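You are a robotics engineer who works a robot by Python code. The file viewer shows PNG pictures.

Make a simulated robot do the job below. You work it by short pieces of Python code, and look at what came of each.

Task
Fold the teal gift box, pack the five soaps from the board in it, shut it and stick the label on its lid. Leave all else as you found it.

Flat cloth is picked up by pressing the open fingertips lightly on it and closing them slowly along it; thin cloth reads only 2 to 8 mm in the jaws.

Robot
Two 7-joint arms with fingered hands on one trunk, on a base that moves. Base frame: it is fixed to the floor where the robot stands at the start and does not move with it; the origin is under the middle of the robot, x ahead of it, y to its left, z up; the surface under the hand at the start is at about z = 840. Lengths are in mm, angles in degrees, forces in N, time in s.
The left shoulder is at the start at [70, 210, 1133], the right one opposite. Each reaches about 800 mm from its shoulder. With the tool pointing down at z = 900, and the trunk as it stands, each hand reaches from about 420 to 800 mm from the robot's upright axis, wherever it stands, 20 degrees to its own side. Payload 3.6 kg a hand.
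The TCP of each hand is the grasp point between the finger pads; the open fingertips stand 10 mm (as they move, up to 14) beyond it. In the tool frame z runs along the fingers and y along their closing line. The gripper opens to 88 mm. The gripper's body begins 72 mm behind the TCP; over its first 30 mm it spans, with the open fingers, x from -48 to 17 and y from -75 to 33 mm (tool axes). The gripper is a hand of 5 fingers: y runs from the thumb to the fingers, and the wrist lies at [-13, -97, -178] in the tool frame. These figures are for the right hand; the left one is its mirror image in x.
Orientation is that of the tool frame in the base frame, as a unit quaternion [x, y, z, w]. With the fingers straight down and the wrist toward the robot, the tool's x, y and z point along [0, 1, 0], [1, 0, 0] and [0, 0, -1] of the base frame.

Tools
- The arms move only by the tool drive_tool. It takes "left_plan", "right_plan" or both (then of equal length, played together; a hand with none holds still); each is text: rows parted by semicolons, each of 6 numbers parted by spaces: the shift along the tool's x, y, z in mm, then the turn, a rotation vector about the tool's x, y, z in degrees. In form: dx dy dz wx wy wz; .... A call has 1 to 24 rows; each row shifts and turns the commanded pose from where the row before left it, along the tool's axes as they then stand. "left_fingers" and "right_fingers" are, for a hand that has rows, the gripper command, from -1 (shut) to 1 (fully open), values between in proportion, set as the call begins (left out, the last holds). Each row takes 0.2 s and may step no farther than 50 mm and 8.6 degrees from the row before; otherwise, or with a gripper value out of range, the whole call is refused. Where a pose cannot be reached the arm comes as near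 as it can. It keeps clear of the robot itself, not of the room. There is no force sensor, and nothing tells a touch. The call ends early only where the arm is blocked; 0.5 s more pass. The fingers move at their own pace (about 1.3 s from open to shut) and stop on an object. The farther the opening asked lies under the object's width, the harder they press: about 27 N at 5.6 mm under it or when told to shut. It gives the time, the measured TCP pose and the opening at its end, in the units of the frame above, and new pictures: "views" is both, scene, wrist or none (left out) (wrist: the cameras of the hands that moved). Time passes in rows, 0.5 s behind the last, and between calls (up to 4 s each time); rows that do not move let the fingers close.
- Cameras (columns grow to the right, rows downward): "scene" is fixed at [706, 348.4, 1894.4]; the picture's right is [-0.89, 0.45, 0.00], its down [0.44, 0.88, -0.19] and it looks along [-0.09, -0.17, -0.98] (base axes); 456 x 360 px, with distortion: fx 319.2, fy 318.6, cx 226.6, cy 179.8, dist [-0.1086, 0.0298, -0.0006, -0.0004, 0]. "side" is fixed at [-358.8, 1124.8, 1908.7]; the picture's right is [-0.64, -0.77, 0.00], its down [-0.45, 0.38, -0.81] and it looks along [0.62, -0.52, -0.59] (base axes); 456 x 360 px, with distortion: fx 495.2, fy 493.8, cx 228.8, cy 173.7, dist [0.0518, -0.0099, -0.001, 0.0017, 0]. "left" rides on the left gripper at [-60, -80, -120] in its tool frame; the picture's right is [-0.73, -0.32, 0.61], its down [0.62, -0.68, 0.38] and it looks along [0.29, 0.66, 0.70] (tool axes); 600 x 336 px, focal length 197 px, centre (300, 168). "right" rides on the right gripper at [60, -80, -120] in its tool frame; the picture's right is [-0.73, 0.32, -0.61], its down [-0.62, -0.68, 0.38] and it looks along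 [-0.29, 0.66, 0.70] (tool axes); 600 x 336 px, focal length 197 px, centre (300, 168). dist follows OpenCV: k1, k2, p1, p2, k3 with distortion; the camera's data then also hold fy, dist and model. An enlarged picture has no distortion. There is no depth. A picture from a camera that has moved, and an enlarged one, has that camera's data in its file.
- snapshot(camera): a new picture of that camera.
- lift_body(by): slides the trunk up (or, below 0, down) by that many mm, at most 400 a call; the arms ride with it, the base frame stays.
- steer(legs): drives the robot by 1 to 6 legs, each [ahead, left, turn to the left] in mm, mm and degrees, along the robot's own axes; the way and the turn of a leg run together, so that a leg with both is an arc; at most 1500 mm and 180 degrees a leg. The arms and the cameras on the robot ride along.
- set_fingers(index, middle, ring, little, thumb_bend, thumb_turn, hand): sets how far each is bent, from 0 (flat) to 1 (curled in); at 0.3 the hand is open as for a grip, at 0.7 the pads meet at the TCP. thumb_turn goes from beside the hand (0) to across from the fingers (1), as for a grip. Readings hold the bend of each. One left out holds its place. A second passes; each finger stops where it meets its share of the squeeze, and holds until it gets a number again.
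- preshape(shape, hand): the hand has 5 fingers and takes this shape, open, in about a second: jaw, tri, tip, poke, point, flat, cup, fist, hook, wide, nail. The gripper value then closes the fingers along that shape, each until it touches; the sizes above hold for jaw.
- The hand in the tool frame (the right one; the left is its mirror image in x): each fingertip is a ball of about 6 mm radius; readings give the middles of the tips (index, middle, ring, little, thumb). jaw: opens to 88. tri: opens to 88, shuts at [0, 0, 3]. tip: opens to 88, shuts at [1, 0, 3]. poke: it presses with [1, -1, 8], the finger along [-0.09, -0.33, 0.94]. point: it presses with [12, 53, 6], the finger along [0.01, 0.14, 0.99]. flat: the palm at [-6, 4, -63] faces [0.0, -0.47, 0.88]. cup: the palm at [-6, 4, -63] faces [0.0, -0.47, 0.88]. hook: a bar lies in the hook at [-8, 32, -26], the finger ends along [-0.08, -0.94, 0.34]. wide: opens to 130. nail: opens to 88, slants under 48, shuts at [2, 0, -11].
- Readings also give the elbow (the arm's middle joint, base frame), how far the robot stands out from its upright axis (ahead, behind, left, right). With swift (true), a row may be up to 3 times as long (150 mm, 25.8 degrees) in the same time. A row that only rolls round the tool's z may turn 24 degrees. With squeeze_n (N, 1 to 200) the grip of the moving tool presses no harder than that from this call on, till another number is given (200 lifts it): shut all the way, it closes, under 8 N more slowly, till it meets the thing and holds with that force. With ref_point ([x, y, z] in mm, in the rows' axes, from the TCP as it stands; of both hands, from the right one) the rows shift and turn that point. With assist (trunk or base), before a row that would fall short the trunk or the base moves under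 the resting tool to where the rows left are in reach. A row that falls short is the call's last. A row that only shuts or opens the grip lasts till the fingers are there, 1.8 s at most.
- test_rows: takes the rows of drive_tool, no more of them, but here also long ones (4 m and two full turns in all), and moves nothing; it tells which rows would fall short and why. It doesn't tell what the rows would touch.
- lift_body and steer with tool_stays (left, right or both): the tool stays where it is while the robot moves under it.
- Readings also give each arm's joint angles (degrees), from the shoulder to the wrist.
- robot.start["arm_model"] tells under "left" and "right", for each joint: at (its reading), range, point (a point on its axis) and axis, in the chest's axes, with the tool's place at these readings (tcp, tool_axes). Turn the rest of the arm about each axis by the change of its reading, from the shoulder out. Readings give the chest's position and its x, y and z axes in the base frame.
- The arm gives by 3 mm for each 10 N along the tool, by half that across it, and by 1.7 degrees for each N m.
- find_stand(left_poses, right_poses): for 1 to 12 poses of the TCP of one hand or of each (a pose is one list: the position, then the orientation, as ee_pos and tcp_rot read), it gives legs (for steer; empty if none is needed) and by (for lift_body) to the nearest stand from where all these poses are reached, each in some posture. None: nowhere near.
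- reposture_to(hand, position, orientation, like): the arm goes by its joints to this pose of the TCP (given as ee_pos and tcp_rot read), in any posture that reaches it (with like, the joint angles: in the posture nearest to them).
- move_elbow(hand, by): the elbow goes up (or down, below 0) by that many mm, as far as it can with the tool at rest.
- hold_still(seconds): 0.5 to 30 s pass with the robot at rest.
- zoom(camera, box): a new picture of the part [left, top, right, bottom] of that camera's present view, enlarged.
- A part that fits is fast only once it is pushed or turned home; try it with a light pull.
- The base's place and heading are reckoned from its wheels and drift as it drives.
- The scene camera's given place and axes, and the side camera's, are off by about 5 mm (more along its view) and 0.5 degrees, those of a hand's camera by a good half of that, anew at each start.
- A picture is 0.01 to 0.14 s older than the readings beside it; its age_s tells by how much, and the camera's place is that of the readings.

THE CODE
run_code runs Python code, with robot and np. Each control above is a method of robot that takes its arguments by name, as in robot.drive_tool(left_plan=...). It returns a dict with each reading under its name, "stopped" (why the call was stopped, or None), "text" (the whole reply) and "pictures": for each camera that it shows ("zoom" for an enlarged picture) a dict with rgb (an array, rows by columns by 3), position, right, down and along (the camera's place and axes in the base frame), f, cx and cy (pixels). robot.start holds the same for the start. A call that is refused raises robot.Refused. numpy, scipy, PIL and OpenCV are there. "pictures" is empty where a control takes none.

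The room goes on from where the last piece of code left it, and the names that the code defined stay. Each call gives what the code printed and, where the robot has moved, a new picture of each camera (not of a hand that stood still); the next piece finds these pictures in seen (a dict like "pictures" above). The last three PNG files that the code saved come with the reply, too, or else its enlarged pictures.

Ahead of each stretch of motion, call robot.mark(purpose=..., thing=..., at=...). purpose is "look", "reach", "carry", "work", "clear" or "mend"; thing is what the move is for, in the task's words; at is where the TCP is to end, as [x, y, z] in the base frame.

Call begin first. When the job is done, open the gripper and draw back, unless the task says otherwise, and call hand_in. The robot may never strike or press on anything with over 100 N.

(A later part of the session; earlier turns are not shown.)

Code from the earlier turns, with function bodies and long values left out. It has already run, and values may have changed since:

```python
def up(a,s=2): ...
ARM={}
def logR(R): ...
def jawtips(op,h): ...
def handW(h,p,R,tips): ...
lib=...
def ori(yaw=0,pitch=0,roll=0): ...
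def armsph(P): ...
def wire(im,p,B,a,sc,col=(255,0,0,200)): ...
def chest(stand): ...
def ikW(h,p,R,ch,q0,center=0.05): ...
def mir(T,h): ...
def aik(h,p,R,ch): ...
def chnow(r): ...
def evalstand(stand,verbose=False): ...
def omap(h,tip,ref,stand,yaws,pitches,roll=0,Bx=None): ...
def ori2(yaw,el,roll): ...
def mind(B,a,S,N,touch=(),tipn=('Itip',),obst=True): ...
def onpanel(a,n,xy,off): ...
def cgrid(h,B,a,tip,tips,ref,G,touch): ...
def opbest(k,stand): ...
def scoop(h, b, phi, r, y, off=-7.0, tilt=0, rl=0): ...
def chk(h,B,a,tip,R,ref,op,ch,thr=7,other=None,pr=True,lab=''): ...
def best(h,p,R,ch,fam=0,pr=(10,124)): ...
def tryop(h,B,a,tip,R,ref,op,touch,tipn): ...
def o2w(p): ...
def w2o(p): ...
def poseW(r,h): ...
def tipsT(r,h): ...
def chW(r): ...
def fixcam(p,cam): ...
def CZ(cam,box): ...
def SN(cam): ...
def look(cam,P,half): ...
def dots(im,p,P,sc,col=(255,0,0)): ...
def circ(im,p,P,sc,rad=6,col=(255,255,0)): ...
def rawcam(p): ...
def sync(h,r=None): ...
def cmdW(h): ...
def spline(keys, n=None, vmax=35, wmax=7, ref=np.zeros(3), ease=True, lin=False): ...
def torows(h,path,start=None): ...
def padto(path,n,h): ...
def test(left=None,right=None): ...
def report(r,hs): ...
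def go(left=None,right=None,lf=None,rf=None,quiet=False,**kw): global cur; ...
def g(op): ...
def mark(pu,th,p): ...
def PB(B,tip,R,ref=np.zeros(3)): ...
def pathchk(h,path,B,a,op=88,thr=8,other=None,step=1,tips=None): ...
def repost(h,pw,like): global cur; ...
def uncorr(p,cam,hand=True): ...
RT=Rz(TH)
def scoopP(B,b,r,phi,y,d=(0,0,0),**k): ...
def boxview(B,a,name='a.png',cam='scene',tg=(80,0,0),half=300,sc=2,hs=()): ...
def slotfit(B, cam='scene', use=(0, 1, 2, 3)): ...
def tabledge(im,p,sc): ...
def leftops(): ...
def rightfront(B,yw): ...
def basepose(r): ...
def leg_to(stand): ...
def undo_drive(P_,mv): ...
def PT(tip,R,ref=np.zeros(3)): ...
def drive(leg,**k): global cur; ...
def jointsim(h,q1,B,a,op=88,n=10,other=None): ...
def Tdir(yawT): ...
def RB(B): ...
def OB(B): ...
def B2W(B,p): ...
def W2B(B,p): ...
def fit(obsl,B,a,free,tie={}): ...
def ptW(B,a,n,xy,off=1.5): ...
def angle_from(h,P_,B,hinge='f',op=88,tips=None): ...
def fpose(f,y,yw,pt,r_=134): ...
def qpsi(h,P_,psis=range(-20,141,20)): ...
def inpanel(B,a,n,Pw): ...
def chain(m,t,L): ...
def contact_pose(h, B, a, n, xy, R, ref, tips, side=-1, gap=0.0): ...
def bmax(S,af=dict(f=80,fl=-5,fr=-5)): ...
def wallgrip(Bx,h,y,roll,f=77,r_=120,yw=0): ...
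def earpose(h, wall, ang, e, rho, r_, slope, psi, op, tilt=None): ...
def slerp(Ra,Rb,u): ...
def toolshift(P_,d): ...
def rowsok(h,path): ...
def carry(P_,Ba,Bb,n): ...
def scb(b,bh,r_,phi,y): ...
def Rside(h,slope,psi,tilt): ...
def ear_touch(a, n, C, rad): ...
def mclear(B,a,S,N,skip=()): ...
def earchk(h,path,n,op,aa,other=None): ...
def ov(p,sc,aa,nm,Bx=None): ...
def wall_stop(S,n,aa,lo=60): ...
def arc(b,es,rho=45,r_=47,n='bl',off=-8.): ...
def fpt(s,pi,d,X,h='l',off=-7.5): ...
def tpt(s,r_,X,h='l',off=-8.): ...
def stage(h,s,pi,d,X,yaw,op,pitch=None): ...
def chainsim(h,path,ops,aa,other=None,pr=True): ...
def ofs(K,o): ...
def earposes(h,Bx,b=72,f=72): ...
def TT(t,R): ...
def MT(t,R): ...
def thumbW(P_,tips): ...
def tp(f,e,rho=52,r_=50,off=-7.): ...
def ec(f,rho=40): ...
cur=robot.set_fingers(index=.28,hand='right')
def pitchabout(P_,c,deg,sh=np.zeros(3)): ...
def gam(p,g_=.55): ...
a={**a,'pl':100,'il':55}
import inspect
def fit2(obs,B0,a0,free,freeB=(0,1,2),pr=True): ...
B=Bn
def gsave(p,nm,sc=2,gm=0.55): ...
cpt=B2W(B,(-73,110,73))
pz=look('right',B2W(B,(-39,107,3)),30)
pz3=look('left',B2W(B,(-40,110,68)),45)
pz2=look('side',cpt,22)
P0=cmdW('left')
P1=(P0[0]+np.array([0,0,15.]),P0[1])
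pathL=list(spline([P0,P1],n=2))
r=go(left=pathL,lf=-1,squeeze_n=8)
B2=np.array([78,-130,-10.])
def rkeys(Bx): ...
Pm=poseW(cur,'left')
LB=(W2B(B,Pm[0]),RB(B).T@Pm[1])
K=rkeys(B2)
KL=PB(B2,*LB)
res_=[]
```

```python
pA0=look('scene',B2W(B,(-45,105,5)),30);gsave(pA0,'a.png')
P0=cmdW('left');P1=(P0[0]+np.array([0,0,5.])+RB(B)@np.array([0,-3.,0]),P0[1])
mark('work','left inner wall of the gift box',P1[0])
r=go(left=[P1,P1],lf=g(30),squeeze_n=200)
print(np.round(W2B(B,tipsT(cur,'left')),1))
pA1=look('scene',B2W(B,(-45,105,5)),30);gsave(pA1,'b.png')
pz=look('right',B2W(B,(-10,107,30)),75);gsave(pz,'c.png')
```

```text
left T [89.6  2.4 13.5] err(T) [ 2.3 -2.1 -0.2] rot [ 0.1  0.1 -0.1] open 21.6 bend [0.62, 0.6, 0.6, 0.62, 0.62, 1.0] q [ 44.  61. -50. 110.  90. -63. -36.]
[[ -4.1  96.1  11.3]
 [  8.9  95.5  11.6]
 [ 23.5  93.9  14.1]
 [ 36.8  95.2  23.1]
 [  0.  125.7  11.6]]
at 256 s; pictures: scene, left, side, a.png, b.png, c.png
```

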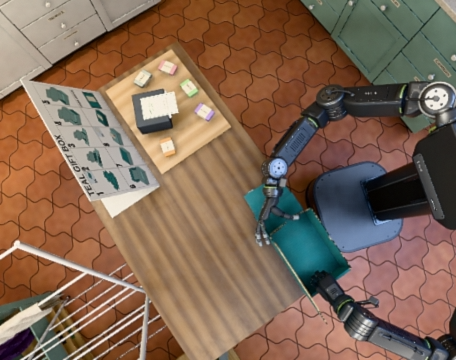

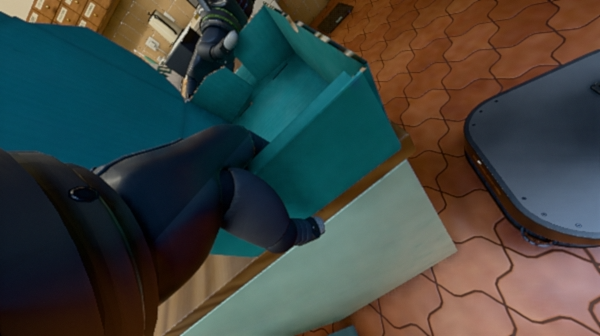

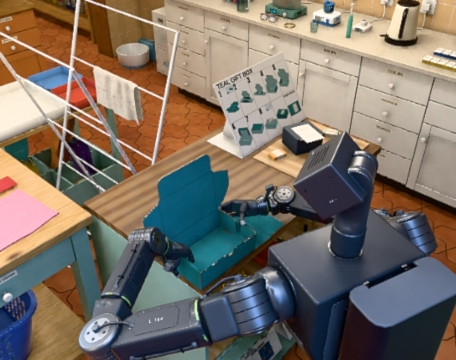

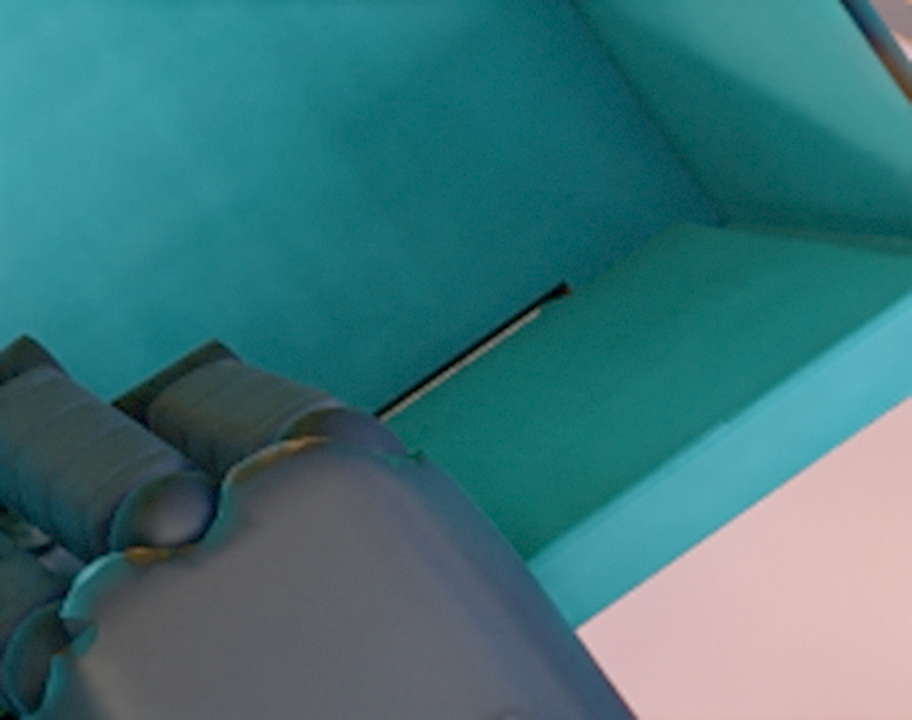

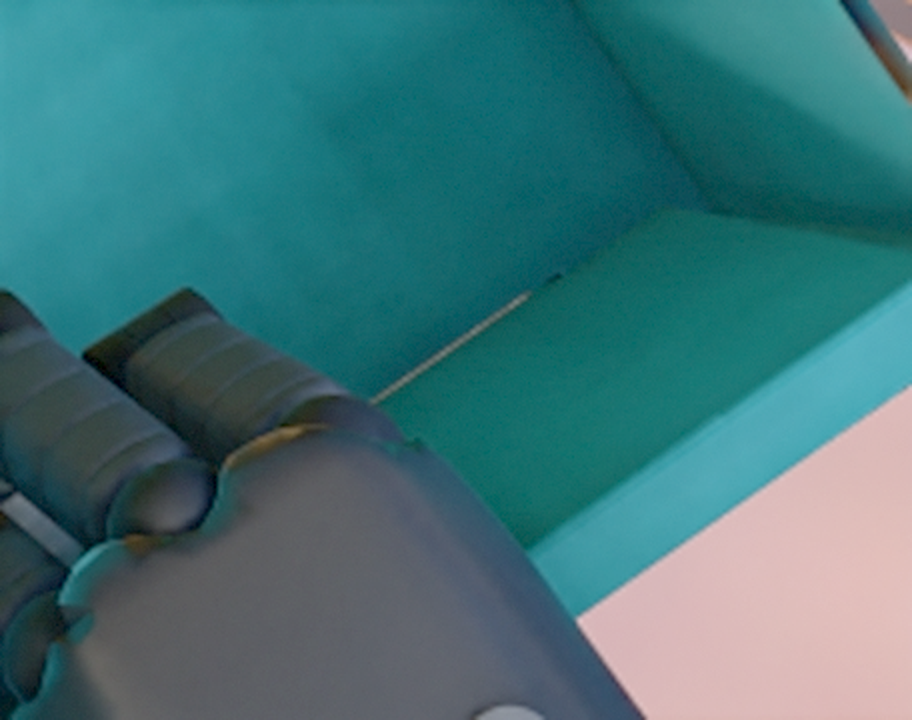

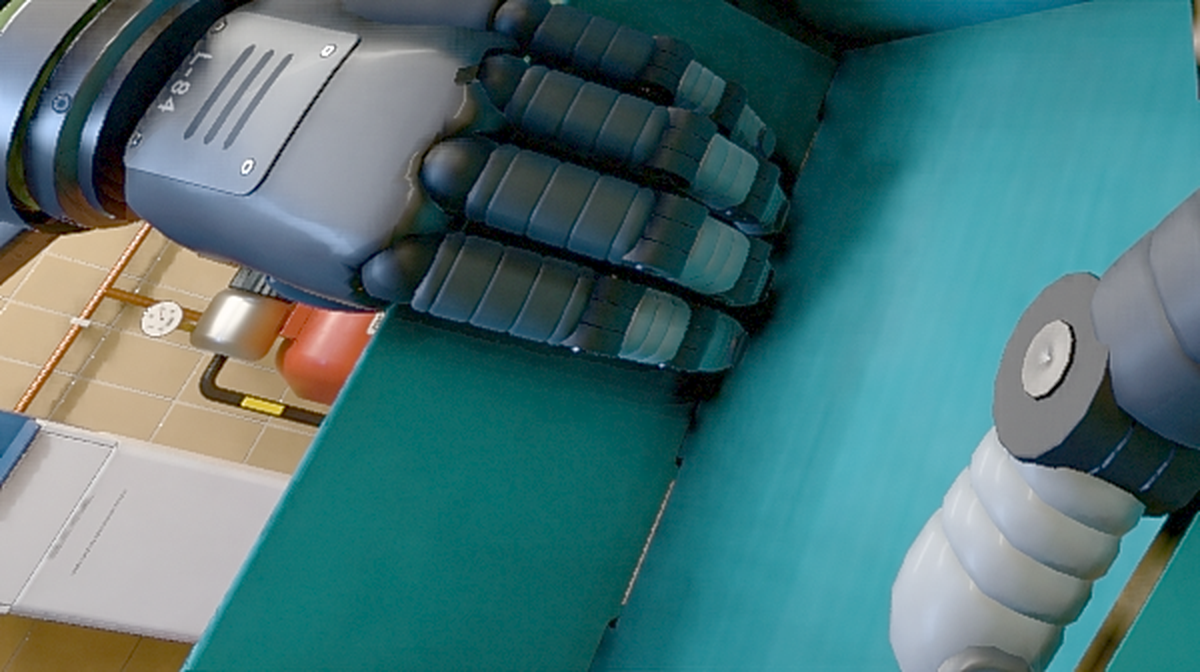

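```python
a.update(f=84,b=84,l=2,sl=91,pl=80,il=100,fr=76,br=87)
pS=look('scene',B2W(B,(0,-40,30)),230); ov(pS,2,a,'a.png')
gR=lambda op: float(np.clip(op/65-1,-1,1))
tR=np.array(cur['right_fingertips'])
R0=cmdW('right')
E=ori(80,12,0)
k1=(R0[0]+RT@np.array([-8,-62,22.]),R0[1])
k2=PB(B2,(-25,-175,118),slerp(RB(B2).T@R0[1],E,0.55))
k3=PB(B2,(-42,-121,88),E)
pathR=spline([R0,k1,k2,k3],vmax=30,wmax=7.5);print(len(pathR))
L0=cmdW('left')
Lc=(L0[0]+RB(B)@np.array([0,2.,0.5]),L0[1])
pathL=[Lc]*3+carry(Lc,B,B2,7)
Bs=[B]*3+[B+(B2-B)*(0.5*u+0.5*(3*u*u-2*u**3)) for u in np.arange(1,8)/7]+[B2]*20
ch=chW(cur)
for i,(p,R) in enumerate(pathR):
    S,N=handW('right',p,R,tR if i<5 else jawtips(max(40,104-13*(i-4)),'right'))
    print(i,W2B(Bs[i],p).round(),round(best('right',p,R,ch)[0]),mclear(Bs[i],a,S,N)[:3])
print(test(left=padto(pathL,len(pathR),'left'),right=pathR)['text'][:30])
```

```text
22
0 [  42. -116.   68.] 41 [(1.1, 'b:Itip'), (1.1, 'br:Itip'), (4.6, 'fr:Ttip')]
1 [  40. -137.   74.] 38 [(6.4, 'gr:Itip'), (14.8, 'b:Itip'), (15.1, 'br:Itip')]
2 [  39. -154.   81.] 37 [(11.7, 'gr:Itip'), (24.3, 'table:Ltip'), (28.4, 'ir:Lprox')]
3 [  40. -160.   86.] 37 [(12.8, 'gr:Itip'), (29.5, 'table:Ltip'), (34.1, 'ir:Lprox')]
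4 [  40. -162.   90.] 35 [(9.8, 'gr:Itip'), (36.4, 'table:Ltip'), (40.6, 'b:Itip')]
5 [  36. -164.   95.] 33 [(6.7, 'gr:Itip'), (39.4, 'b:Mtip'), (40.0, 'br:Mtip')]
6 [  31. -165.  100.] 32 [(5.4, 'gr:Itip'), (40.9, 'b:Mtip'), (40.9, 'br:Mtip')]
7 [  23. -166.  105.] 30 [(13.9, 'gr:Mmid'), (42.8, 'br:Mtip'), (47.2, 'b:Mtip')]
8 [  13. -167.  109.] 28 [(18.3, 'gr:Mprox'), (45.8, 'br:Mtip'), (56.4, 'l:Mmid')]
9 [   3. -169.  113.] 27 [(26.3, 'gr:Mprox'), (50.6, 'br:Mtip'), (59.4, 'fr:Ttip')]
10 [  -9. -172.  115.] 26 [(35.6, 'gr:Rprox'), (56.3, 'br:Rtip'), (58.5, 'fr:Mtip')]
11 [ -18. -174.  117.] 25 [(43.0, 'gr:Rprox'), (57.8, 'fr:Mtip'), (60.7, 'br:Rtip')]
12 [ -24. -175.  118.] 25 [(48.8, 'gr:Rprox'), (57.6, 'fr:Mtip'), (63.2, 'br:Rtip')]
13 [ -28. -174.  118.] 25 [(51.2, 'gr:Lprox'), (56.3, 'fr:Mtip'), (63.3, 'br:Rtip')]
14 [ -31. -172.  116.] 26 [(52.2, 'gr:Lprox'), (53.0, 'fr:Mtip'), (61.4, 'br:Rtip')]
15 [ -33. -167.  114.] 26 [(48.0, 'fr:Mtip'), (54.3, 'gr:Lprox'), (57.7, 'br:Rtip')]
16 [ -36. -161.  111.] 29 [(42.0, 'fr:Mtip'), (52.9, 'br:Rtip'), (57.8, 'gr:Lprox')]
17 [ -38. -154.  107.] 29 [(35.2, 'fr:Itip'), (47.5, 'br:Rtip'), (59.0, 'f:Itip')]
18 [ -39. -146.  103.] 32 [(29.1, 'fr:Itip'), (42.2, 'br:Rtip'), (51.4, 'f:Itip')]
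19 [ -41. -138.   98.] 33 [(24.6, 'fr:Mtip'), (38.1, 'br:Rtip'), (45.0, 'f:Itip')]
20 [ -42. -129.   93.] 36 [(23.0, 'fr:Itip'), (35.7, 'br:Rtip'), (39.9, 'f:Itip')]
21 [ -42. -121.   88.] 38 [(18.7, 'fr:Ttip'), (35.5, 'f:Itip'), (35.6, 'br:Rtip')]
every row is in reach
left fingertips at the last pose, as now bent (base frame): [[490.0, 577.0, 852.0], [504.0, 575.0, 852.0], [518.0, 575.0, 855.0], [531.0, 574.0, 865.0], [496.0, 612.0, 853.0]]
right fingertips at the last pose, as now bent (base frame): [[448.0, 407.0, 934.0], [468.0, 425.0, 943.0], [485.0, 423.0, 955.0], [501.0, 407.0, 972.0], [431.0, 290.0, 925.0]]
every row is in reach
left fin
at 256 s; pictures: scene, side, a.png
```

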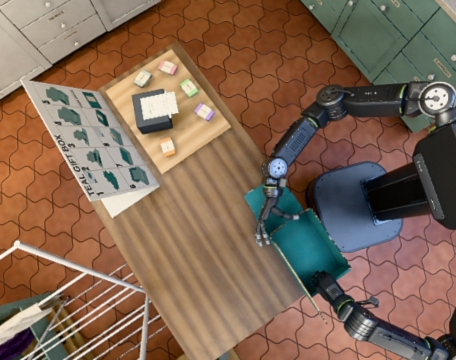

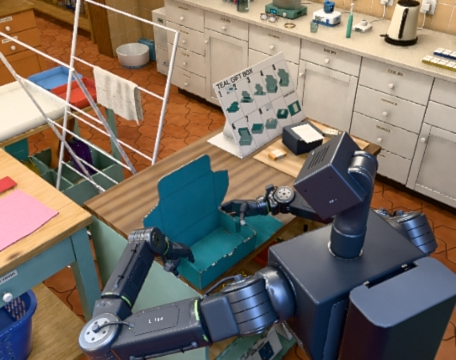

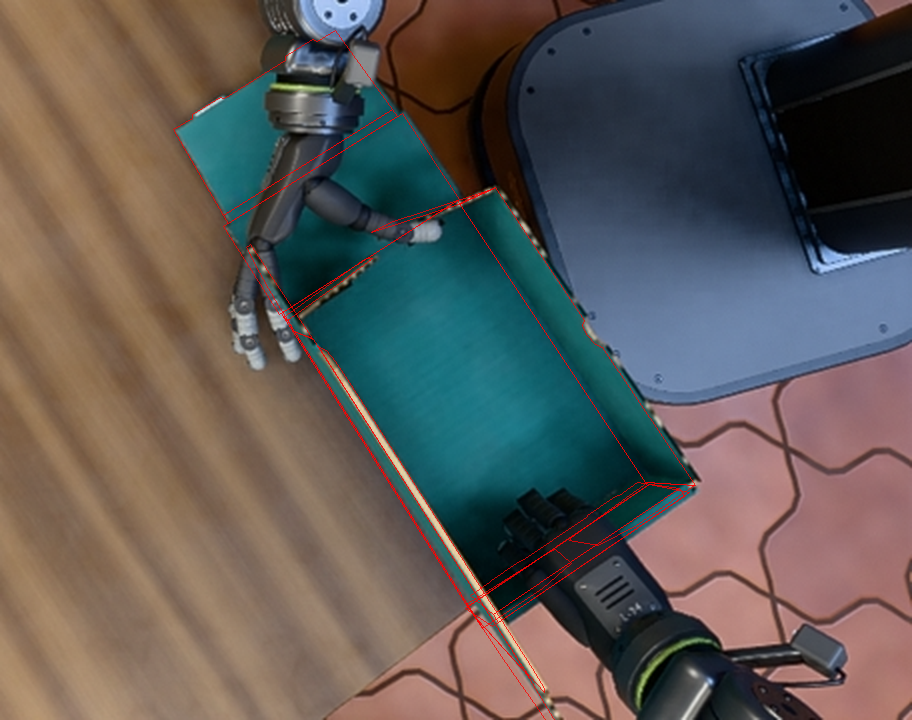

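```python
k1=(R0[0]+RT@np.array([-14,-80,20.]),slerp(R0[1],RB(B2)@E,0.1))
k2=PB(B2,(-25,-185,100),slerp(RB(B2).T@R0[1],E,0.55))
k3=PB(B2,(-42,-123,84),E)
pathR=spline([R0,k1,k2,k3],vmax=30,wmax=7.9);print(len(pathR))
for i,(p,R) in enumerate(pathR):
    S,N=handW('right',p,R,tR if i<5 else jawtips(max(44,104-13*(i-4)),'right'))
    print(i,W2B(Bs[i],p).round(),round(best('right',p,R,ch)[0]),mclear(Bs[i],a,S,N)[:2])
tt=test(left=padto(pathL,len(pathR),'left'),right=pathR)
assert 'every row' in tt['text']
```

```text
18
0 [  41. -120.   67.] 39 [(1.1, 'b:Itip'), (1.1, 'br:Itip')]
1 [  38. -145.   72.] 37 [(9.5, 'gr:Itip'), (20.3, 'b:Itip')]
2 [  35. -166.   77.] 32 [(18.2, 'gr:Itip'), (28.9, 'table:Ltip')]
3 [  36. -176.   82.] 31 [(20.4, 'gr:Itip'), (37.3, 'table:Ltip')]
4 [  33. -179.   86.] 28 [(17.7, 'gr:Itip'), (46.8, 'table:Ltip')]
5 [  24. -182.   90.] 27 [(16.3, 'gr:Itip'), (50.8, 'br:Mtip')]
6 [  13. -183.   93.] 26 [(27.5, 'gr:Mmid'), (50.7, 'br:Mtip')]
7 [  -1. -184.   96.] 25 [(34.5, 'gr:Mprox'), (51.3, 'br:Mtip')]
8 [ -13. -184.   99.] 24 [(44.2, 'gr:Mprox'), (53.8, 'fr:Mtip')]
9 [ -22. -185.  100.] 25 [(50.3, 'fr:Mtip'), (51.0, 'gr:Rprox')]
10 [ -27. -185.  100.] 25 [(48.7, 'fr:Mtip'), (54.4, 'gr:Rprox')]
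11 [ -30. -181.   99.] 25 [(45.0, 'fr:Mtip'), (56.7, 'gr:Lprox')]
12 [ -34. -175.   98.] 27 [(39.0, 'fr:Itip'), (52.2, 'br:Rtip')]
13 [ -36. -167.   96.] 29 [(30.8, 'fr:Itip'), (45.2, 'br:Rtip')]
14 [ -39. -157.   94.] 30 [(22.6, 'fr:Itip'), (38.2, 'br:Rtip')]
15 [ -40. -146.   91.] 33 [(17.3, 'fr:Itip'), (32.7, 'br:Rtip')]
16 [ -41. -134.   87.] 35 [(17.2, 'fr:Itip'), (30.7, 'br:Rtip')]
17 [ -42. -123.   84.] 38 [(21.4, 'fr:Ttip'), (32.8, 'br:Rtip')]
every row is in reach
left fingertips at the last pose, as now bent (base frame): [[490.0, 577.0, 852.0], [504.0, 575.0, 852.0], [518.0, 575.0, 855.0], [531.0, 574.0, 865.0], [496.0, 612.0, 853.0]]
right fingertips at the last pose, as now bent (base frame): [[448.0, 405.0, 929.0], [468.0, 423.0, 939.0], [485.0, 421.0, 951.0], [501.0, 405.0, 967.0], [431.0, 287.0, 920.0]]
at 256 s; pictures: scene, side
```

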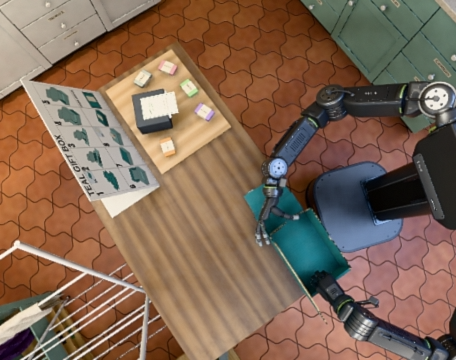

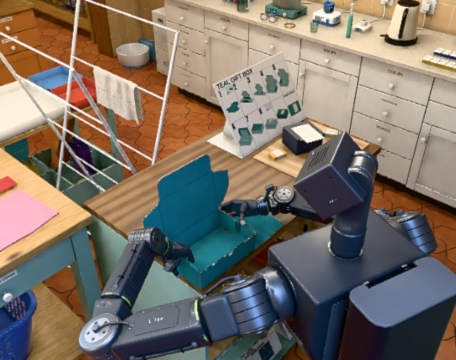

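```python
mark('reach','front right ear of the gift box',k3[0])
go(left=pathL[:3],right=pathR[:3],lf=-1,squeeze_n=10)
r=go(left=padto(pathL[3:],len(pathR)-3,'left'),right=pathR[3:],rf=gR(44))
print(r['right_shape'],r['right_fingertips'])
B=B2.copy()
pS=look('scene',B2W(B,(0,-40,30)),230); im=wire(up(pS['rgb'],2),pS,B,a,2);circ(im,pS,tipsT(cur,'right'),2);im.save('a.png')
pD=look('side',B2W(B,(0,-20,50)),190); ov(pD,2,a,'b.png')
pR_=SN('right');ov(pR_,2,a,'c.png')
```

```text
left T [89.8  4.7 15.2] err(T) [ 2.5 -1.8  1. ] rot [ 0.1  0.1 -0.2] open 8.2 bend [0.67, 0.67, 0.67, 0.7, 0.68, 1.0] q [ 43.  61. -50. 110.  90. -63. -36.]
right T [ 110.4 -276.9   76.3] err(T) [-1.6 -0.1 -1.2] rot [ 0.2 -0.1  0. ] open 104.4 bend [0.33, 0.16, 0.08, 0.0, 0.0, 1.0] q [ 45.  34. -48.  74. 126. -50.   9.]
left T [ 97.6 -16.9  13.5] err(T) [ 1.7 -1.5 -0.7] rot [0.  0.1 0.2] open 7.3 bend [0.66, 0.68, 0.7, 0.7, 0.68, 1.0] q [ 47.  55. -51. 104.  92. -68. -43.]
right T [  14.2 -244.1   82.1] err(T) [-1.1 -0.2 -1.9] rot [ 0.2  0.  -0. ] open 43.8 bend [0.5, 0.5, 0.5, 0.5, 0.5, 1.0] q [ 54.  40. -53. 104.  97. -68. -40.]
wide [[4.4, 27.9, 3.1], [-8.7, 28.4, 3.2], [-23.3, 28.1, -0.2], [-35.5, 29.8, -10.2], [-0.2, -29.0, 3.7]]
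at 261 s; pictures: scene, right, left, side, a.png, b.png, c.png
```

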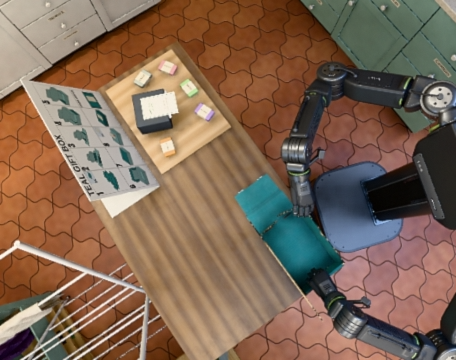

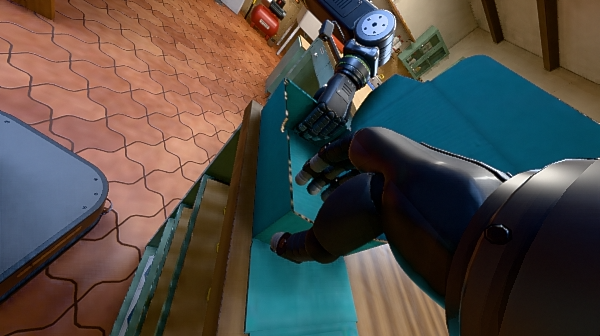

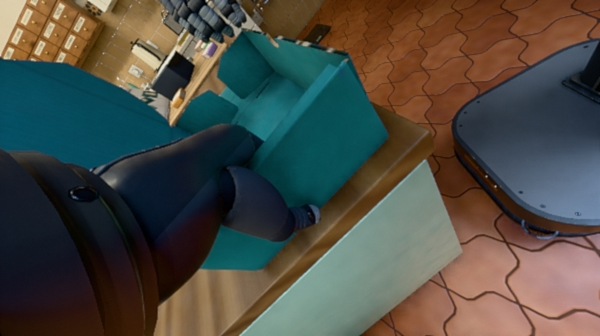

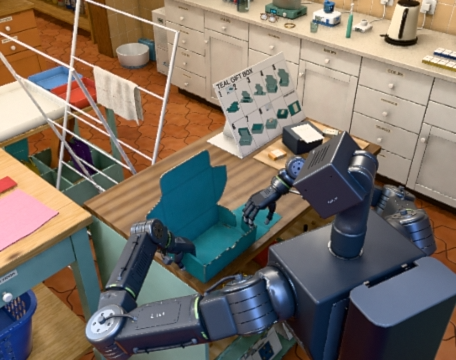

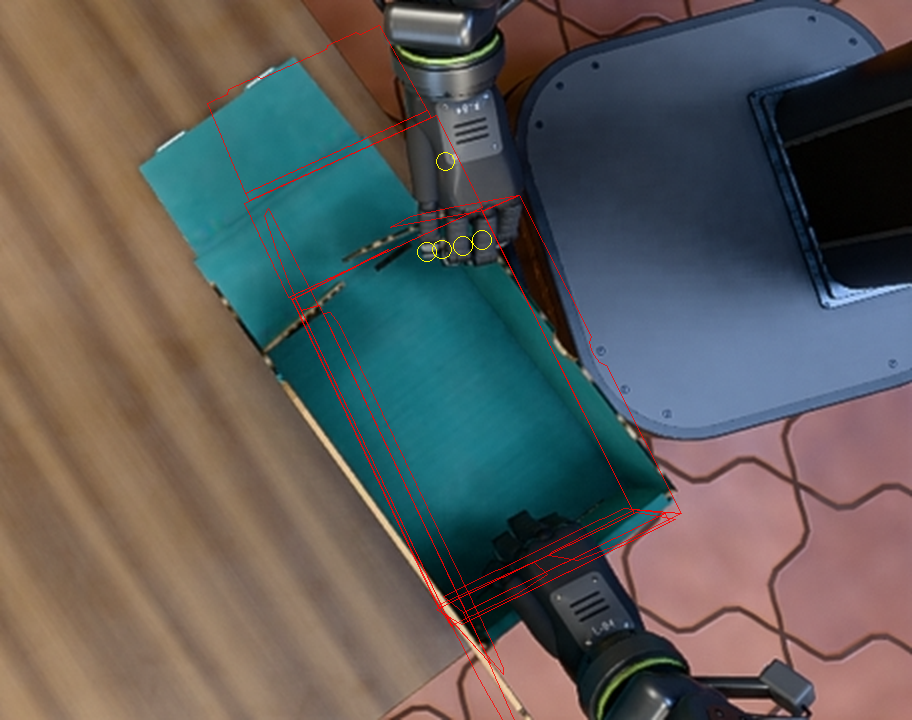

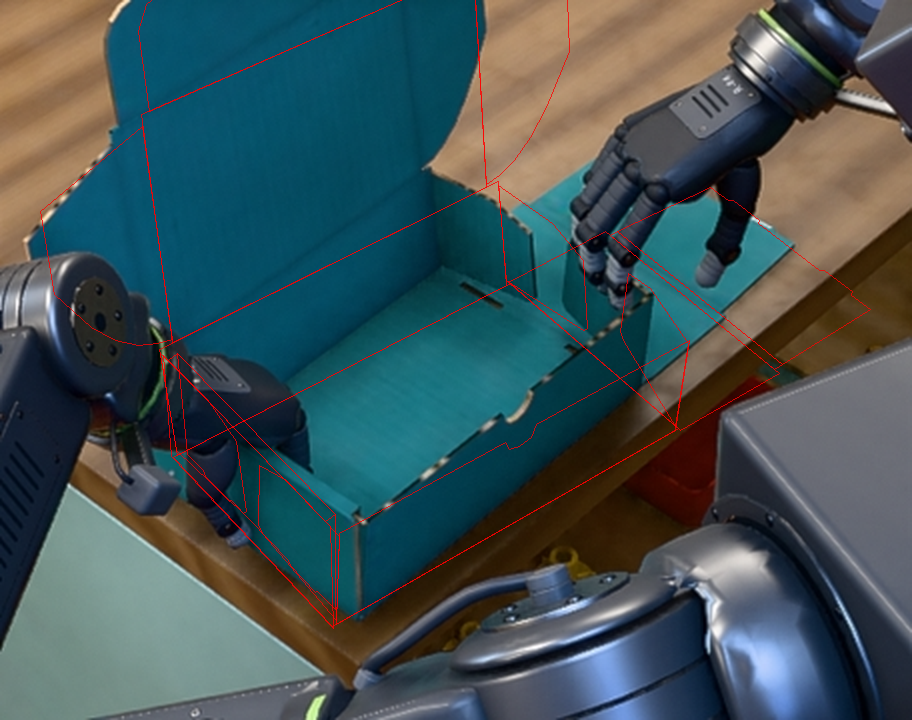

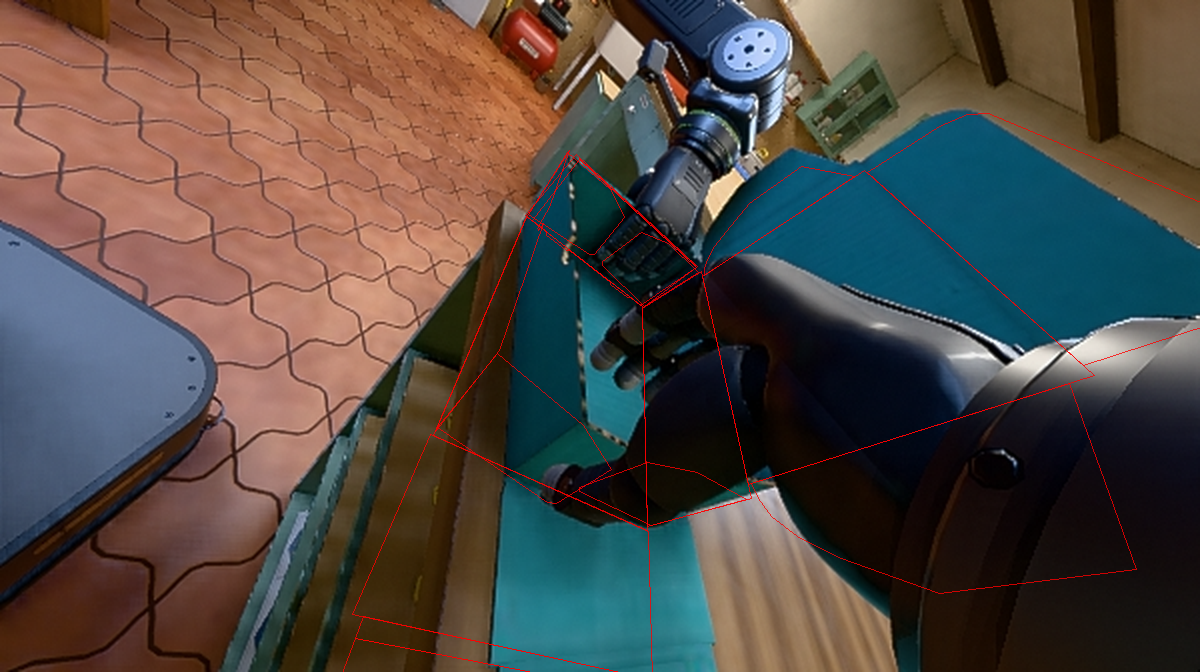

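```python
obs=[(pS,2,'ir',(68.5,-261),(140,165)),(pS,2,'ir',(-68.5,-261),(295,57)),(pS,2,'f',(-145.5,111),(676,488)),(pS,2,'sr',(75.5,-185.5),(194,262)),
     (pD,2,'base',(39.3,-107,1.5),(482,295)),(pD,2,'sl',(-75.5,113.5),(360,617)),(pD,2,'f',(-145.5,-111),(654,293)),(pD,2,'ir',(-68.5,-261),(795,244)),
     (pS,2,'br',(127.5,-180.5),(344,285)),(pS,2,'fr',(-127.5,-180.5),(343,260)),(pD,2,'br',(127.5,-180.5),(533,232))]
B,a=fit2(obs,np.array([98,-131,-1.]),a,['f','fr','br'])
ov(pS,2,a,'a.png');ov(pD,2,a,'b.png')
print(W2B(B,tipsT(cur,'left')).round(1));print(W2B(B,tipsT(cur,'right')).round(1))
```

```text
B [  93.9 -129.4    1. ] {'f': np.float64(85.7), 'fr': np.float64(81.7), 'br': np.float64(87.2)} res mm [ 2.1  0.9  3.   0.9  0.7  2.9  0.5  1.7  0.6 12.   1.5]
[[ -1.4 102.7  10.1]
 [ 13.4 102.   11.1]
 [ 27.7 101.6  13. ]
 [ 38.5  98.8  23.8]
 [  6.3 119.5  11.2]]
[[ -75.8  -85.6   85. ]
 [ -63.4  -89.8   84.9]
 [ -50.1  -96.    88.2]
 [ -38.9 -100.8   98.3]
 [ -91.5 -139.    72.3]]
at 261 s; pictures: a.png, b.png
```

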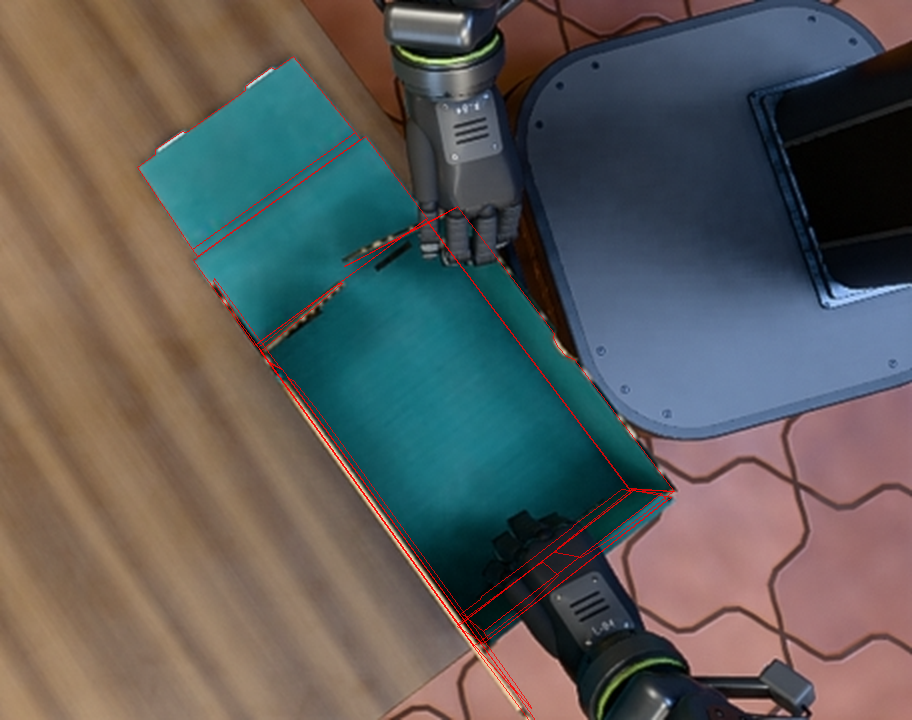

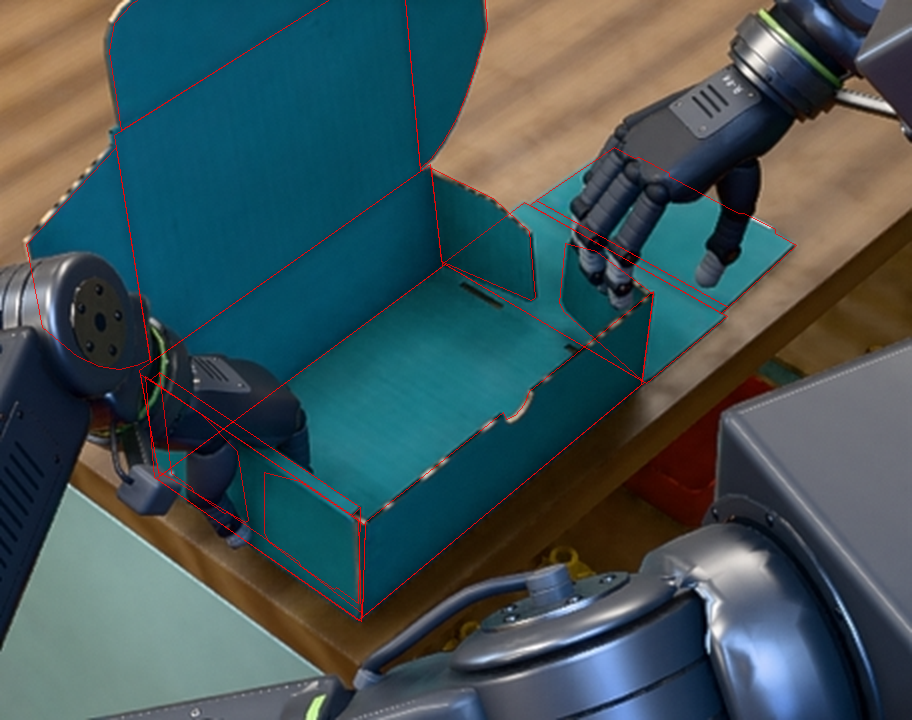

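```python
a.update(f=84.5,fr=72,br=87)
OFFR=RT@np.array([1.1,0.2,1.5])
R0=cmdW('right')
k1=PB(B,(-50,-117,80),ori(73,12,0));k2=PB(B,(-43,-118,46),ori(77,10,0))
p1_=spline([R0]+ofs([k1,k2],OFFR),vmax=22)
k3=PB(B,(-42,-110,46),ori(83,8,0));k4=PB(B,(-39,-109.5,36),ori(83,8,0))
p2_=spline(ofs([k2,k3],OFFR),n=3)+ofs([k3],OFFR)+spline(ofs([k3,k4],OFFR),n=3)
for i,(p,R) in enumerate(p1_):
    S,N=handW('right',p-OFFR,R,jawtips(44,'right'));print(i,W2B(B,p).round(),mclear(B,a,S,N)[:3])
tt=test(right=p1_+p2_);assert 'every row' in tt['text']
mark('reach','front right ear of the gift box',k2[0]);go(right=p1_)
mark('work','front right ear of the gift box',k4[0]);r=go(right=p2_,rf=-1,squeeze_n=22)
print(W2B(B,tipsT(cur,'right')).round(1))
pS=look('scene',B2W(B,(0,-40,30)),230); im=wire(up(pS['rgb'],2),pS,B,a,2);im.save('a.png')
pD=look('side',B2W(B,(0,-20,50)),190); up(pD['rgb'],2).save('b.png')
pz2=look('side',B2W(B,(-73,110,60)),30);gsave(pz2,'c.png')
```

```text
0 [ -62. -115.   83.] [(17.8, 'fr:Ttip'), (18.1, 'f:Itip'), (43.2, 'br:Ltip')]
1 [ -48. -117.   81.] [(15.2, 'fr:Ttip'), (28.5, 'f:Itip'), (34.5, 'br:Rtip')]
2 [ -43. -118.   68.] [(14.7, 'fr:Ttip'), (21.5, 'br:Ltip'), (30.4, 'f:Itip')]
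3 [ -42. -118.   47.] [(11.0, 'br:Ltip'), (15.1, 'fr:Ttip'), (29.1, 'sr:Ttip')]
every row is in reach
right fingertips at the last pose, as now bent (base frame): [[481.0, 397.0, 877.0], [495.0, 397.0, 877.0], [509.0, 397.0, 880.0], [522.0, 398.0, 890.0], [488.0, 340.0, 869.0]]
right T [  54.1 -248.5   46.1] err(T) [ 0.  -0.6 -1.4] rot [-0.1 -0.1 -0. ] open 43.8 bend [0.5, 0.5, 0.5, 0.5, 0.5, 1.0] q [ 62.  34. -63.  87. 104. -70. -56.]
right T [  56.3 -239.3   35.7] err(T) [-1.6  0.1 -1.8] rot [-0.1  0.1 -0. ] open 0.2 bend [0.7, 0.71, 0.71, 0.71, 0.68, 1.0] q [ 68.  32. -72.  82. 109. -69. -63.]
[[ -44.2 -107.2   32.2]
 [ -30.7 -107.6   32.9]
 [ -15.8 -109.    34.9]
 [  -4.1 -111.6   45.3]
 [ -40.1 -117.4   31.3]]
at 264 s; pictures: scene, right, side, a.png, b.png, c.png
```

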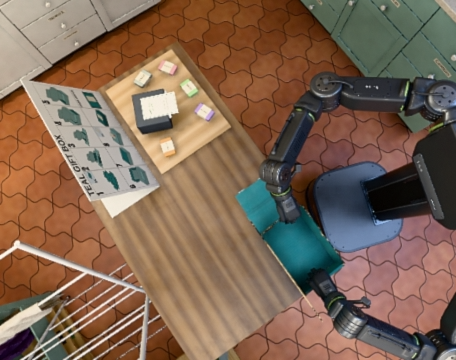

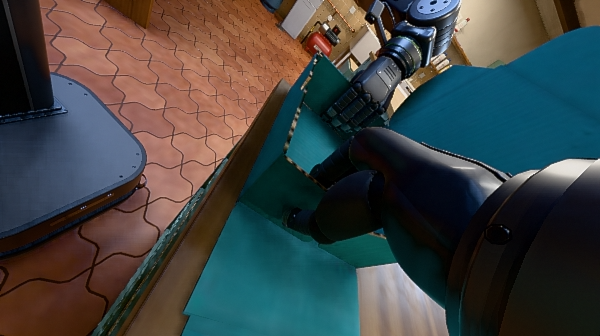

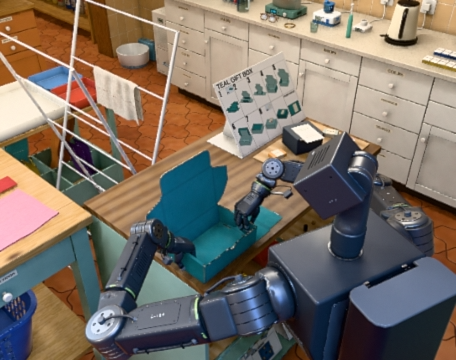

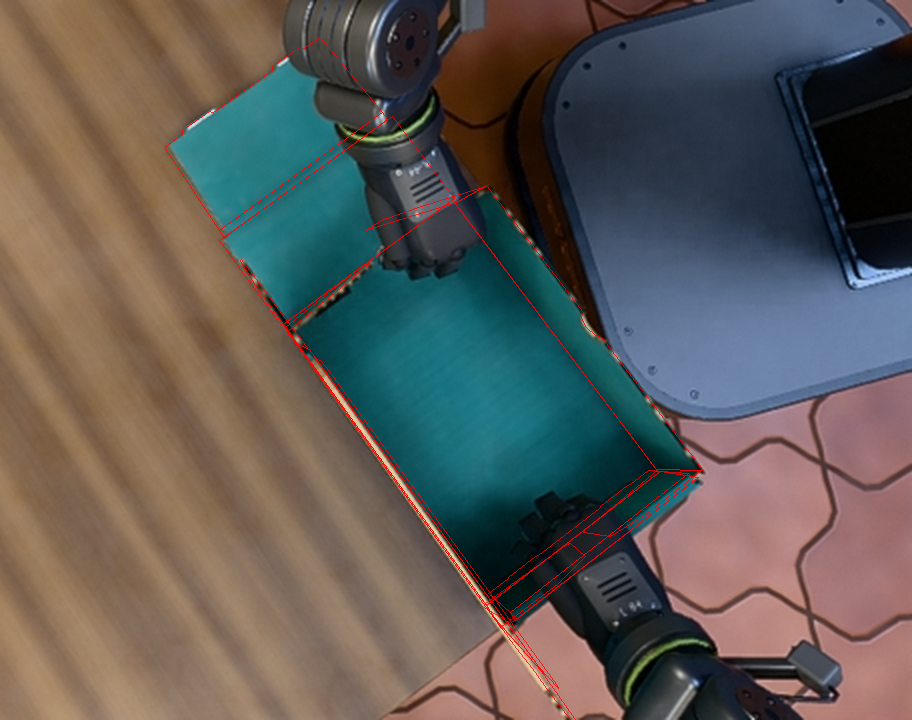

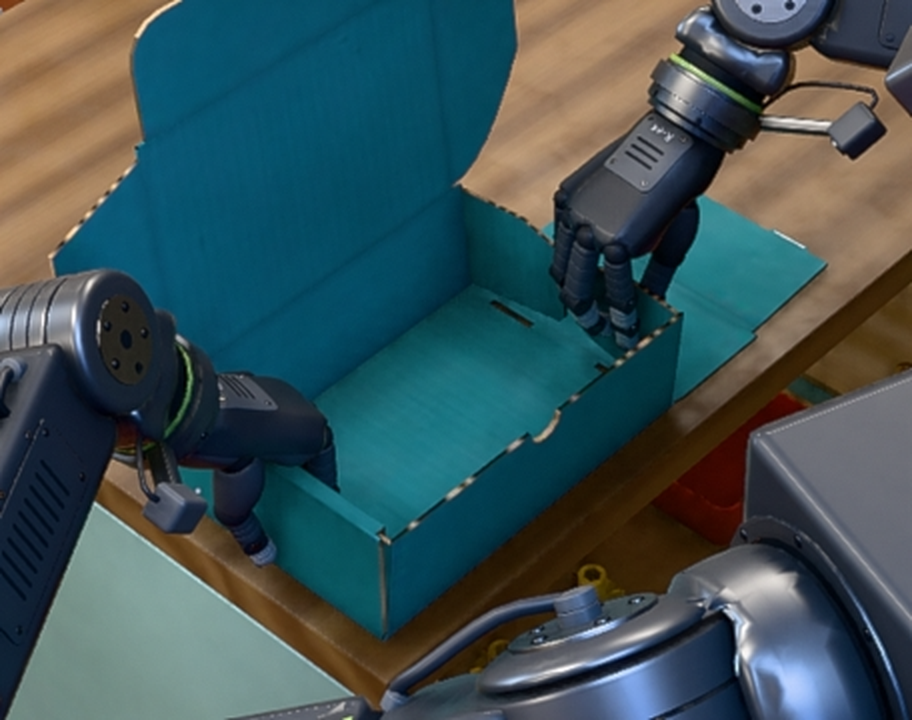

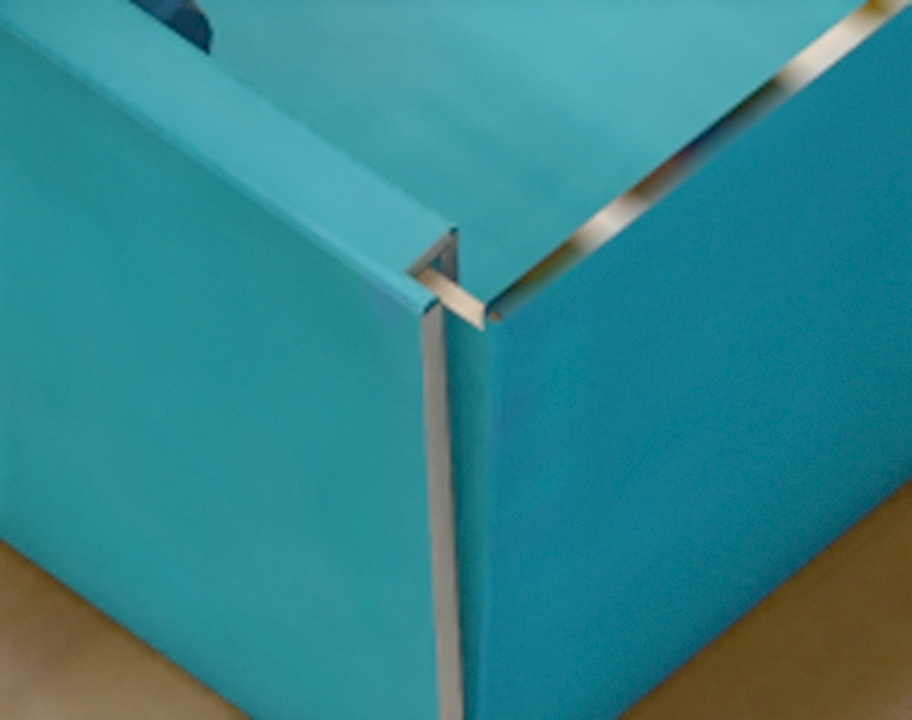

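```python
R0=cmdW('right');R1=(R0[0]+RB(B)@np.array([5,0,-8.]),R0[1])
p2_=spline([R0,R1],n=3)
mark('work','front right ear of the gift box',R1[0]);r=go(right=p2_,rf=-1,squeeze_n=200)
print(W2B(B,tipsT(cur,'right')).round(1))
pS=look('scene',B2W(B,(0,-40,30)),230); im=wire(up(pS['rgb'],2),pS,B,a,2);im.save('a.png')
pR_=look('right',B2W(B,(-45,-112,35)),60);gsave(pR_,'b.png')
pz2=look('side',B2W(B,(-73,110,60)),30);gsave(pz2,'c.png')
```

```text
right T [  60.9 -238.    31.8] err(T) [-2.   1.3  2.3] rot [-0.3  0.3  0.1] open 0.2 bend [0.7, 0.72, 0.71, 0.71, 0.68, 1.0] q [ 68.  30. -72.  80. 110. -70. -64.]
[[ -39.6 -106.1   28.3]
 [ -25.9 -106.6   30.1]
 [ -11.3 -109.    30.2]
 [   1.9 -113.4   41.3]
 [ -36.8 -115.8   28.2]]
at 265 s; pictures: scene, right, side, a.png, b.png, c.png
```

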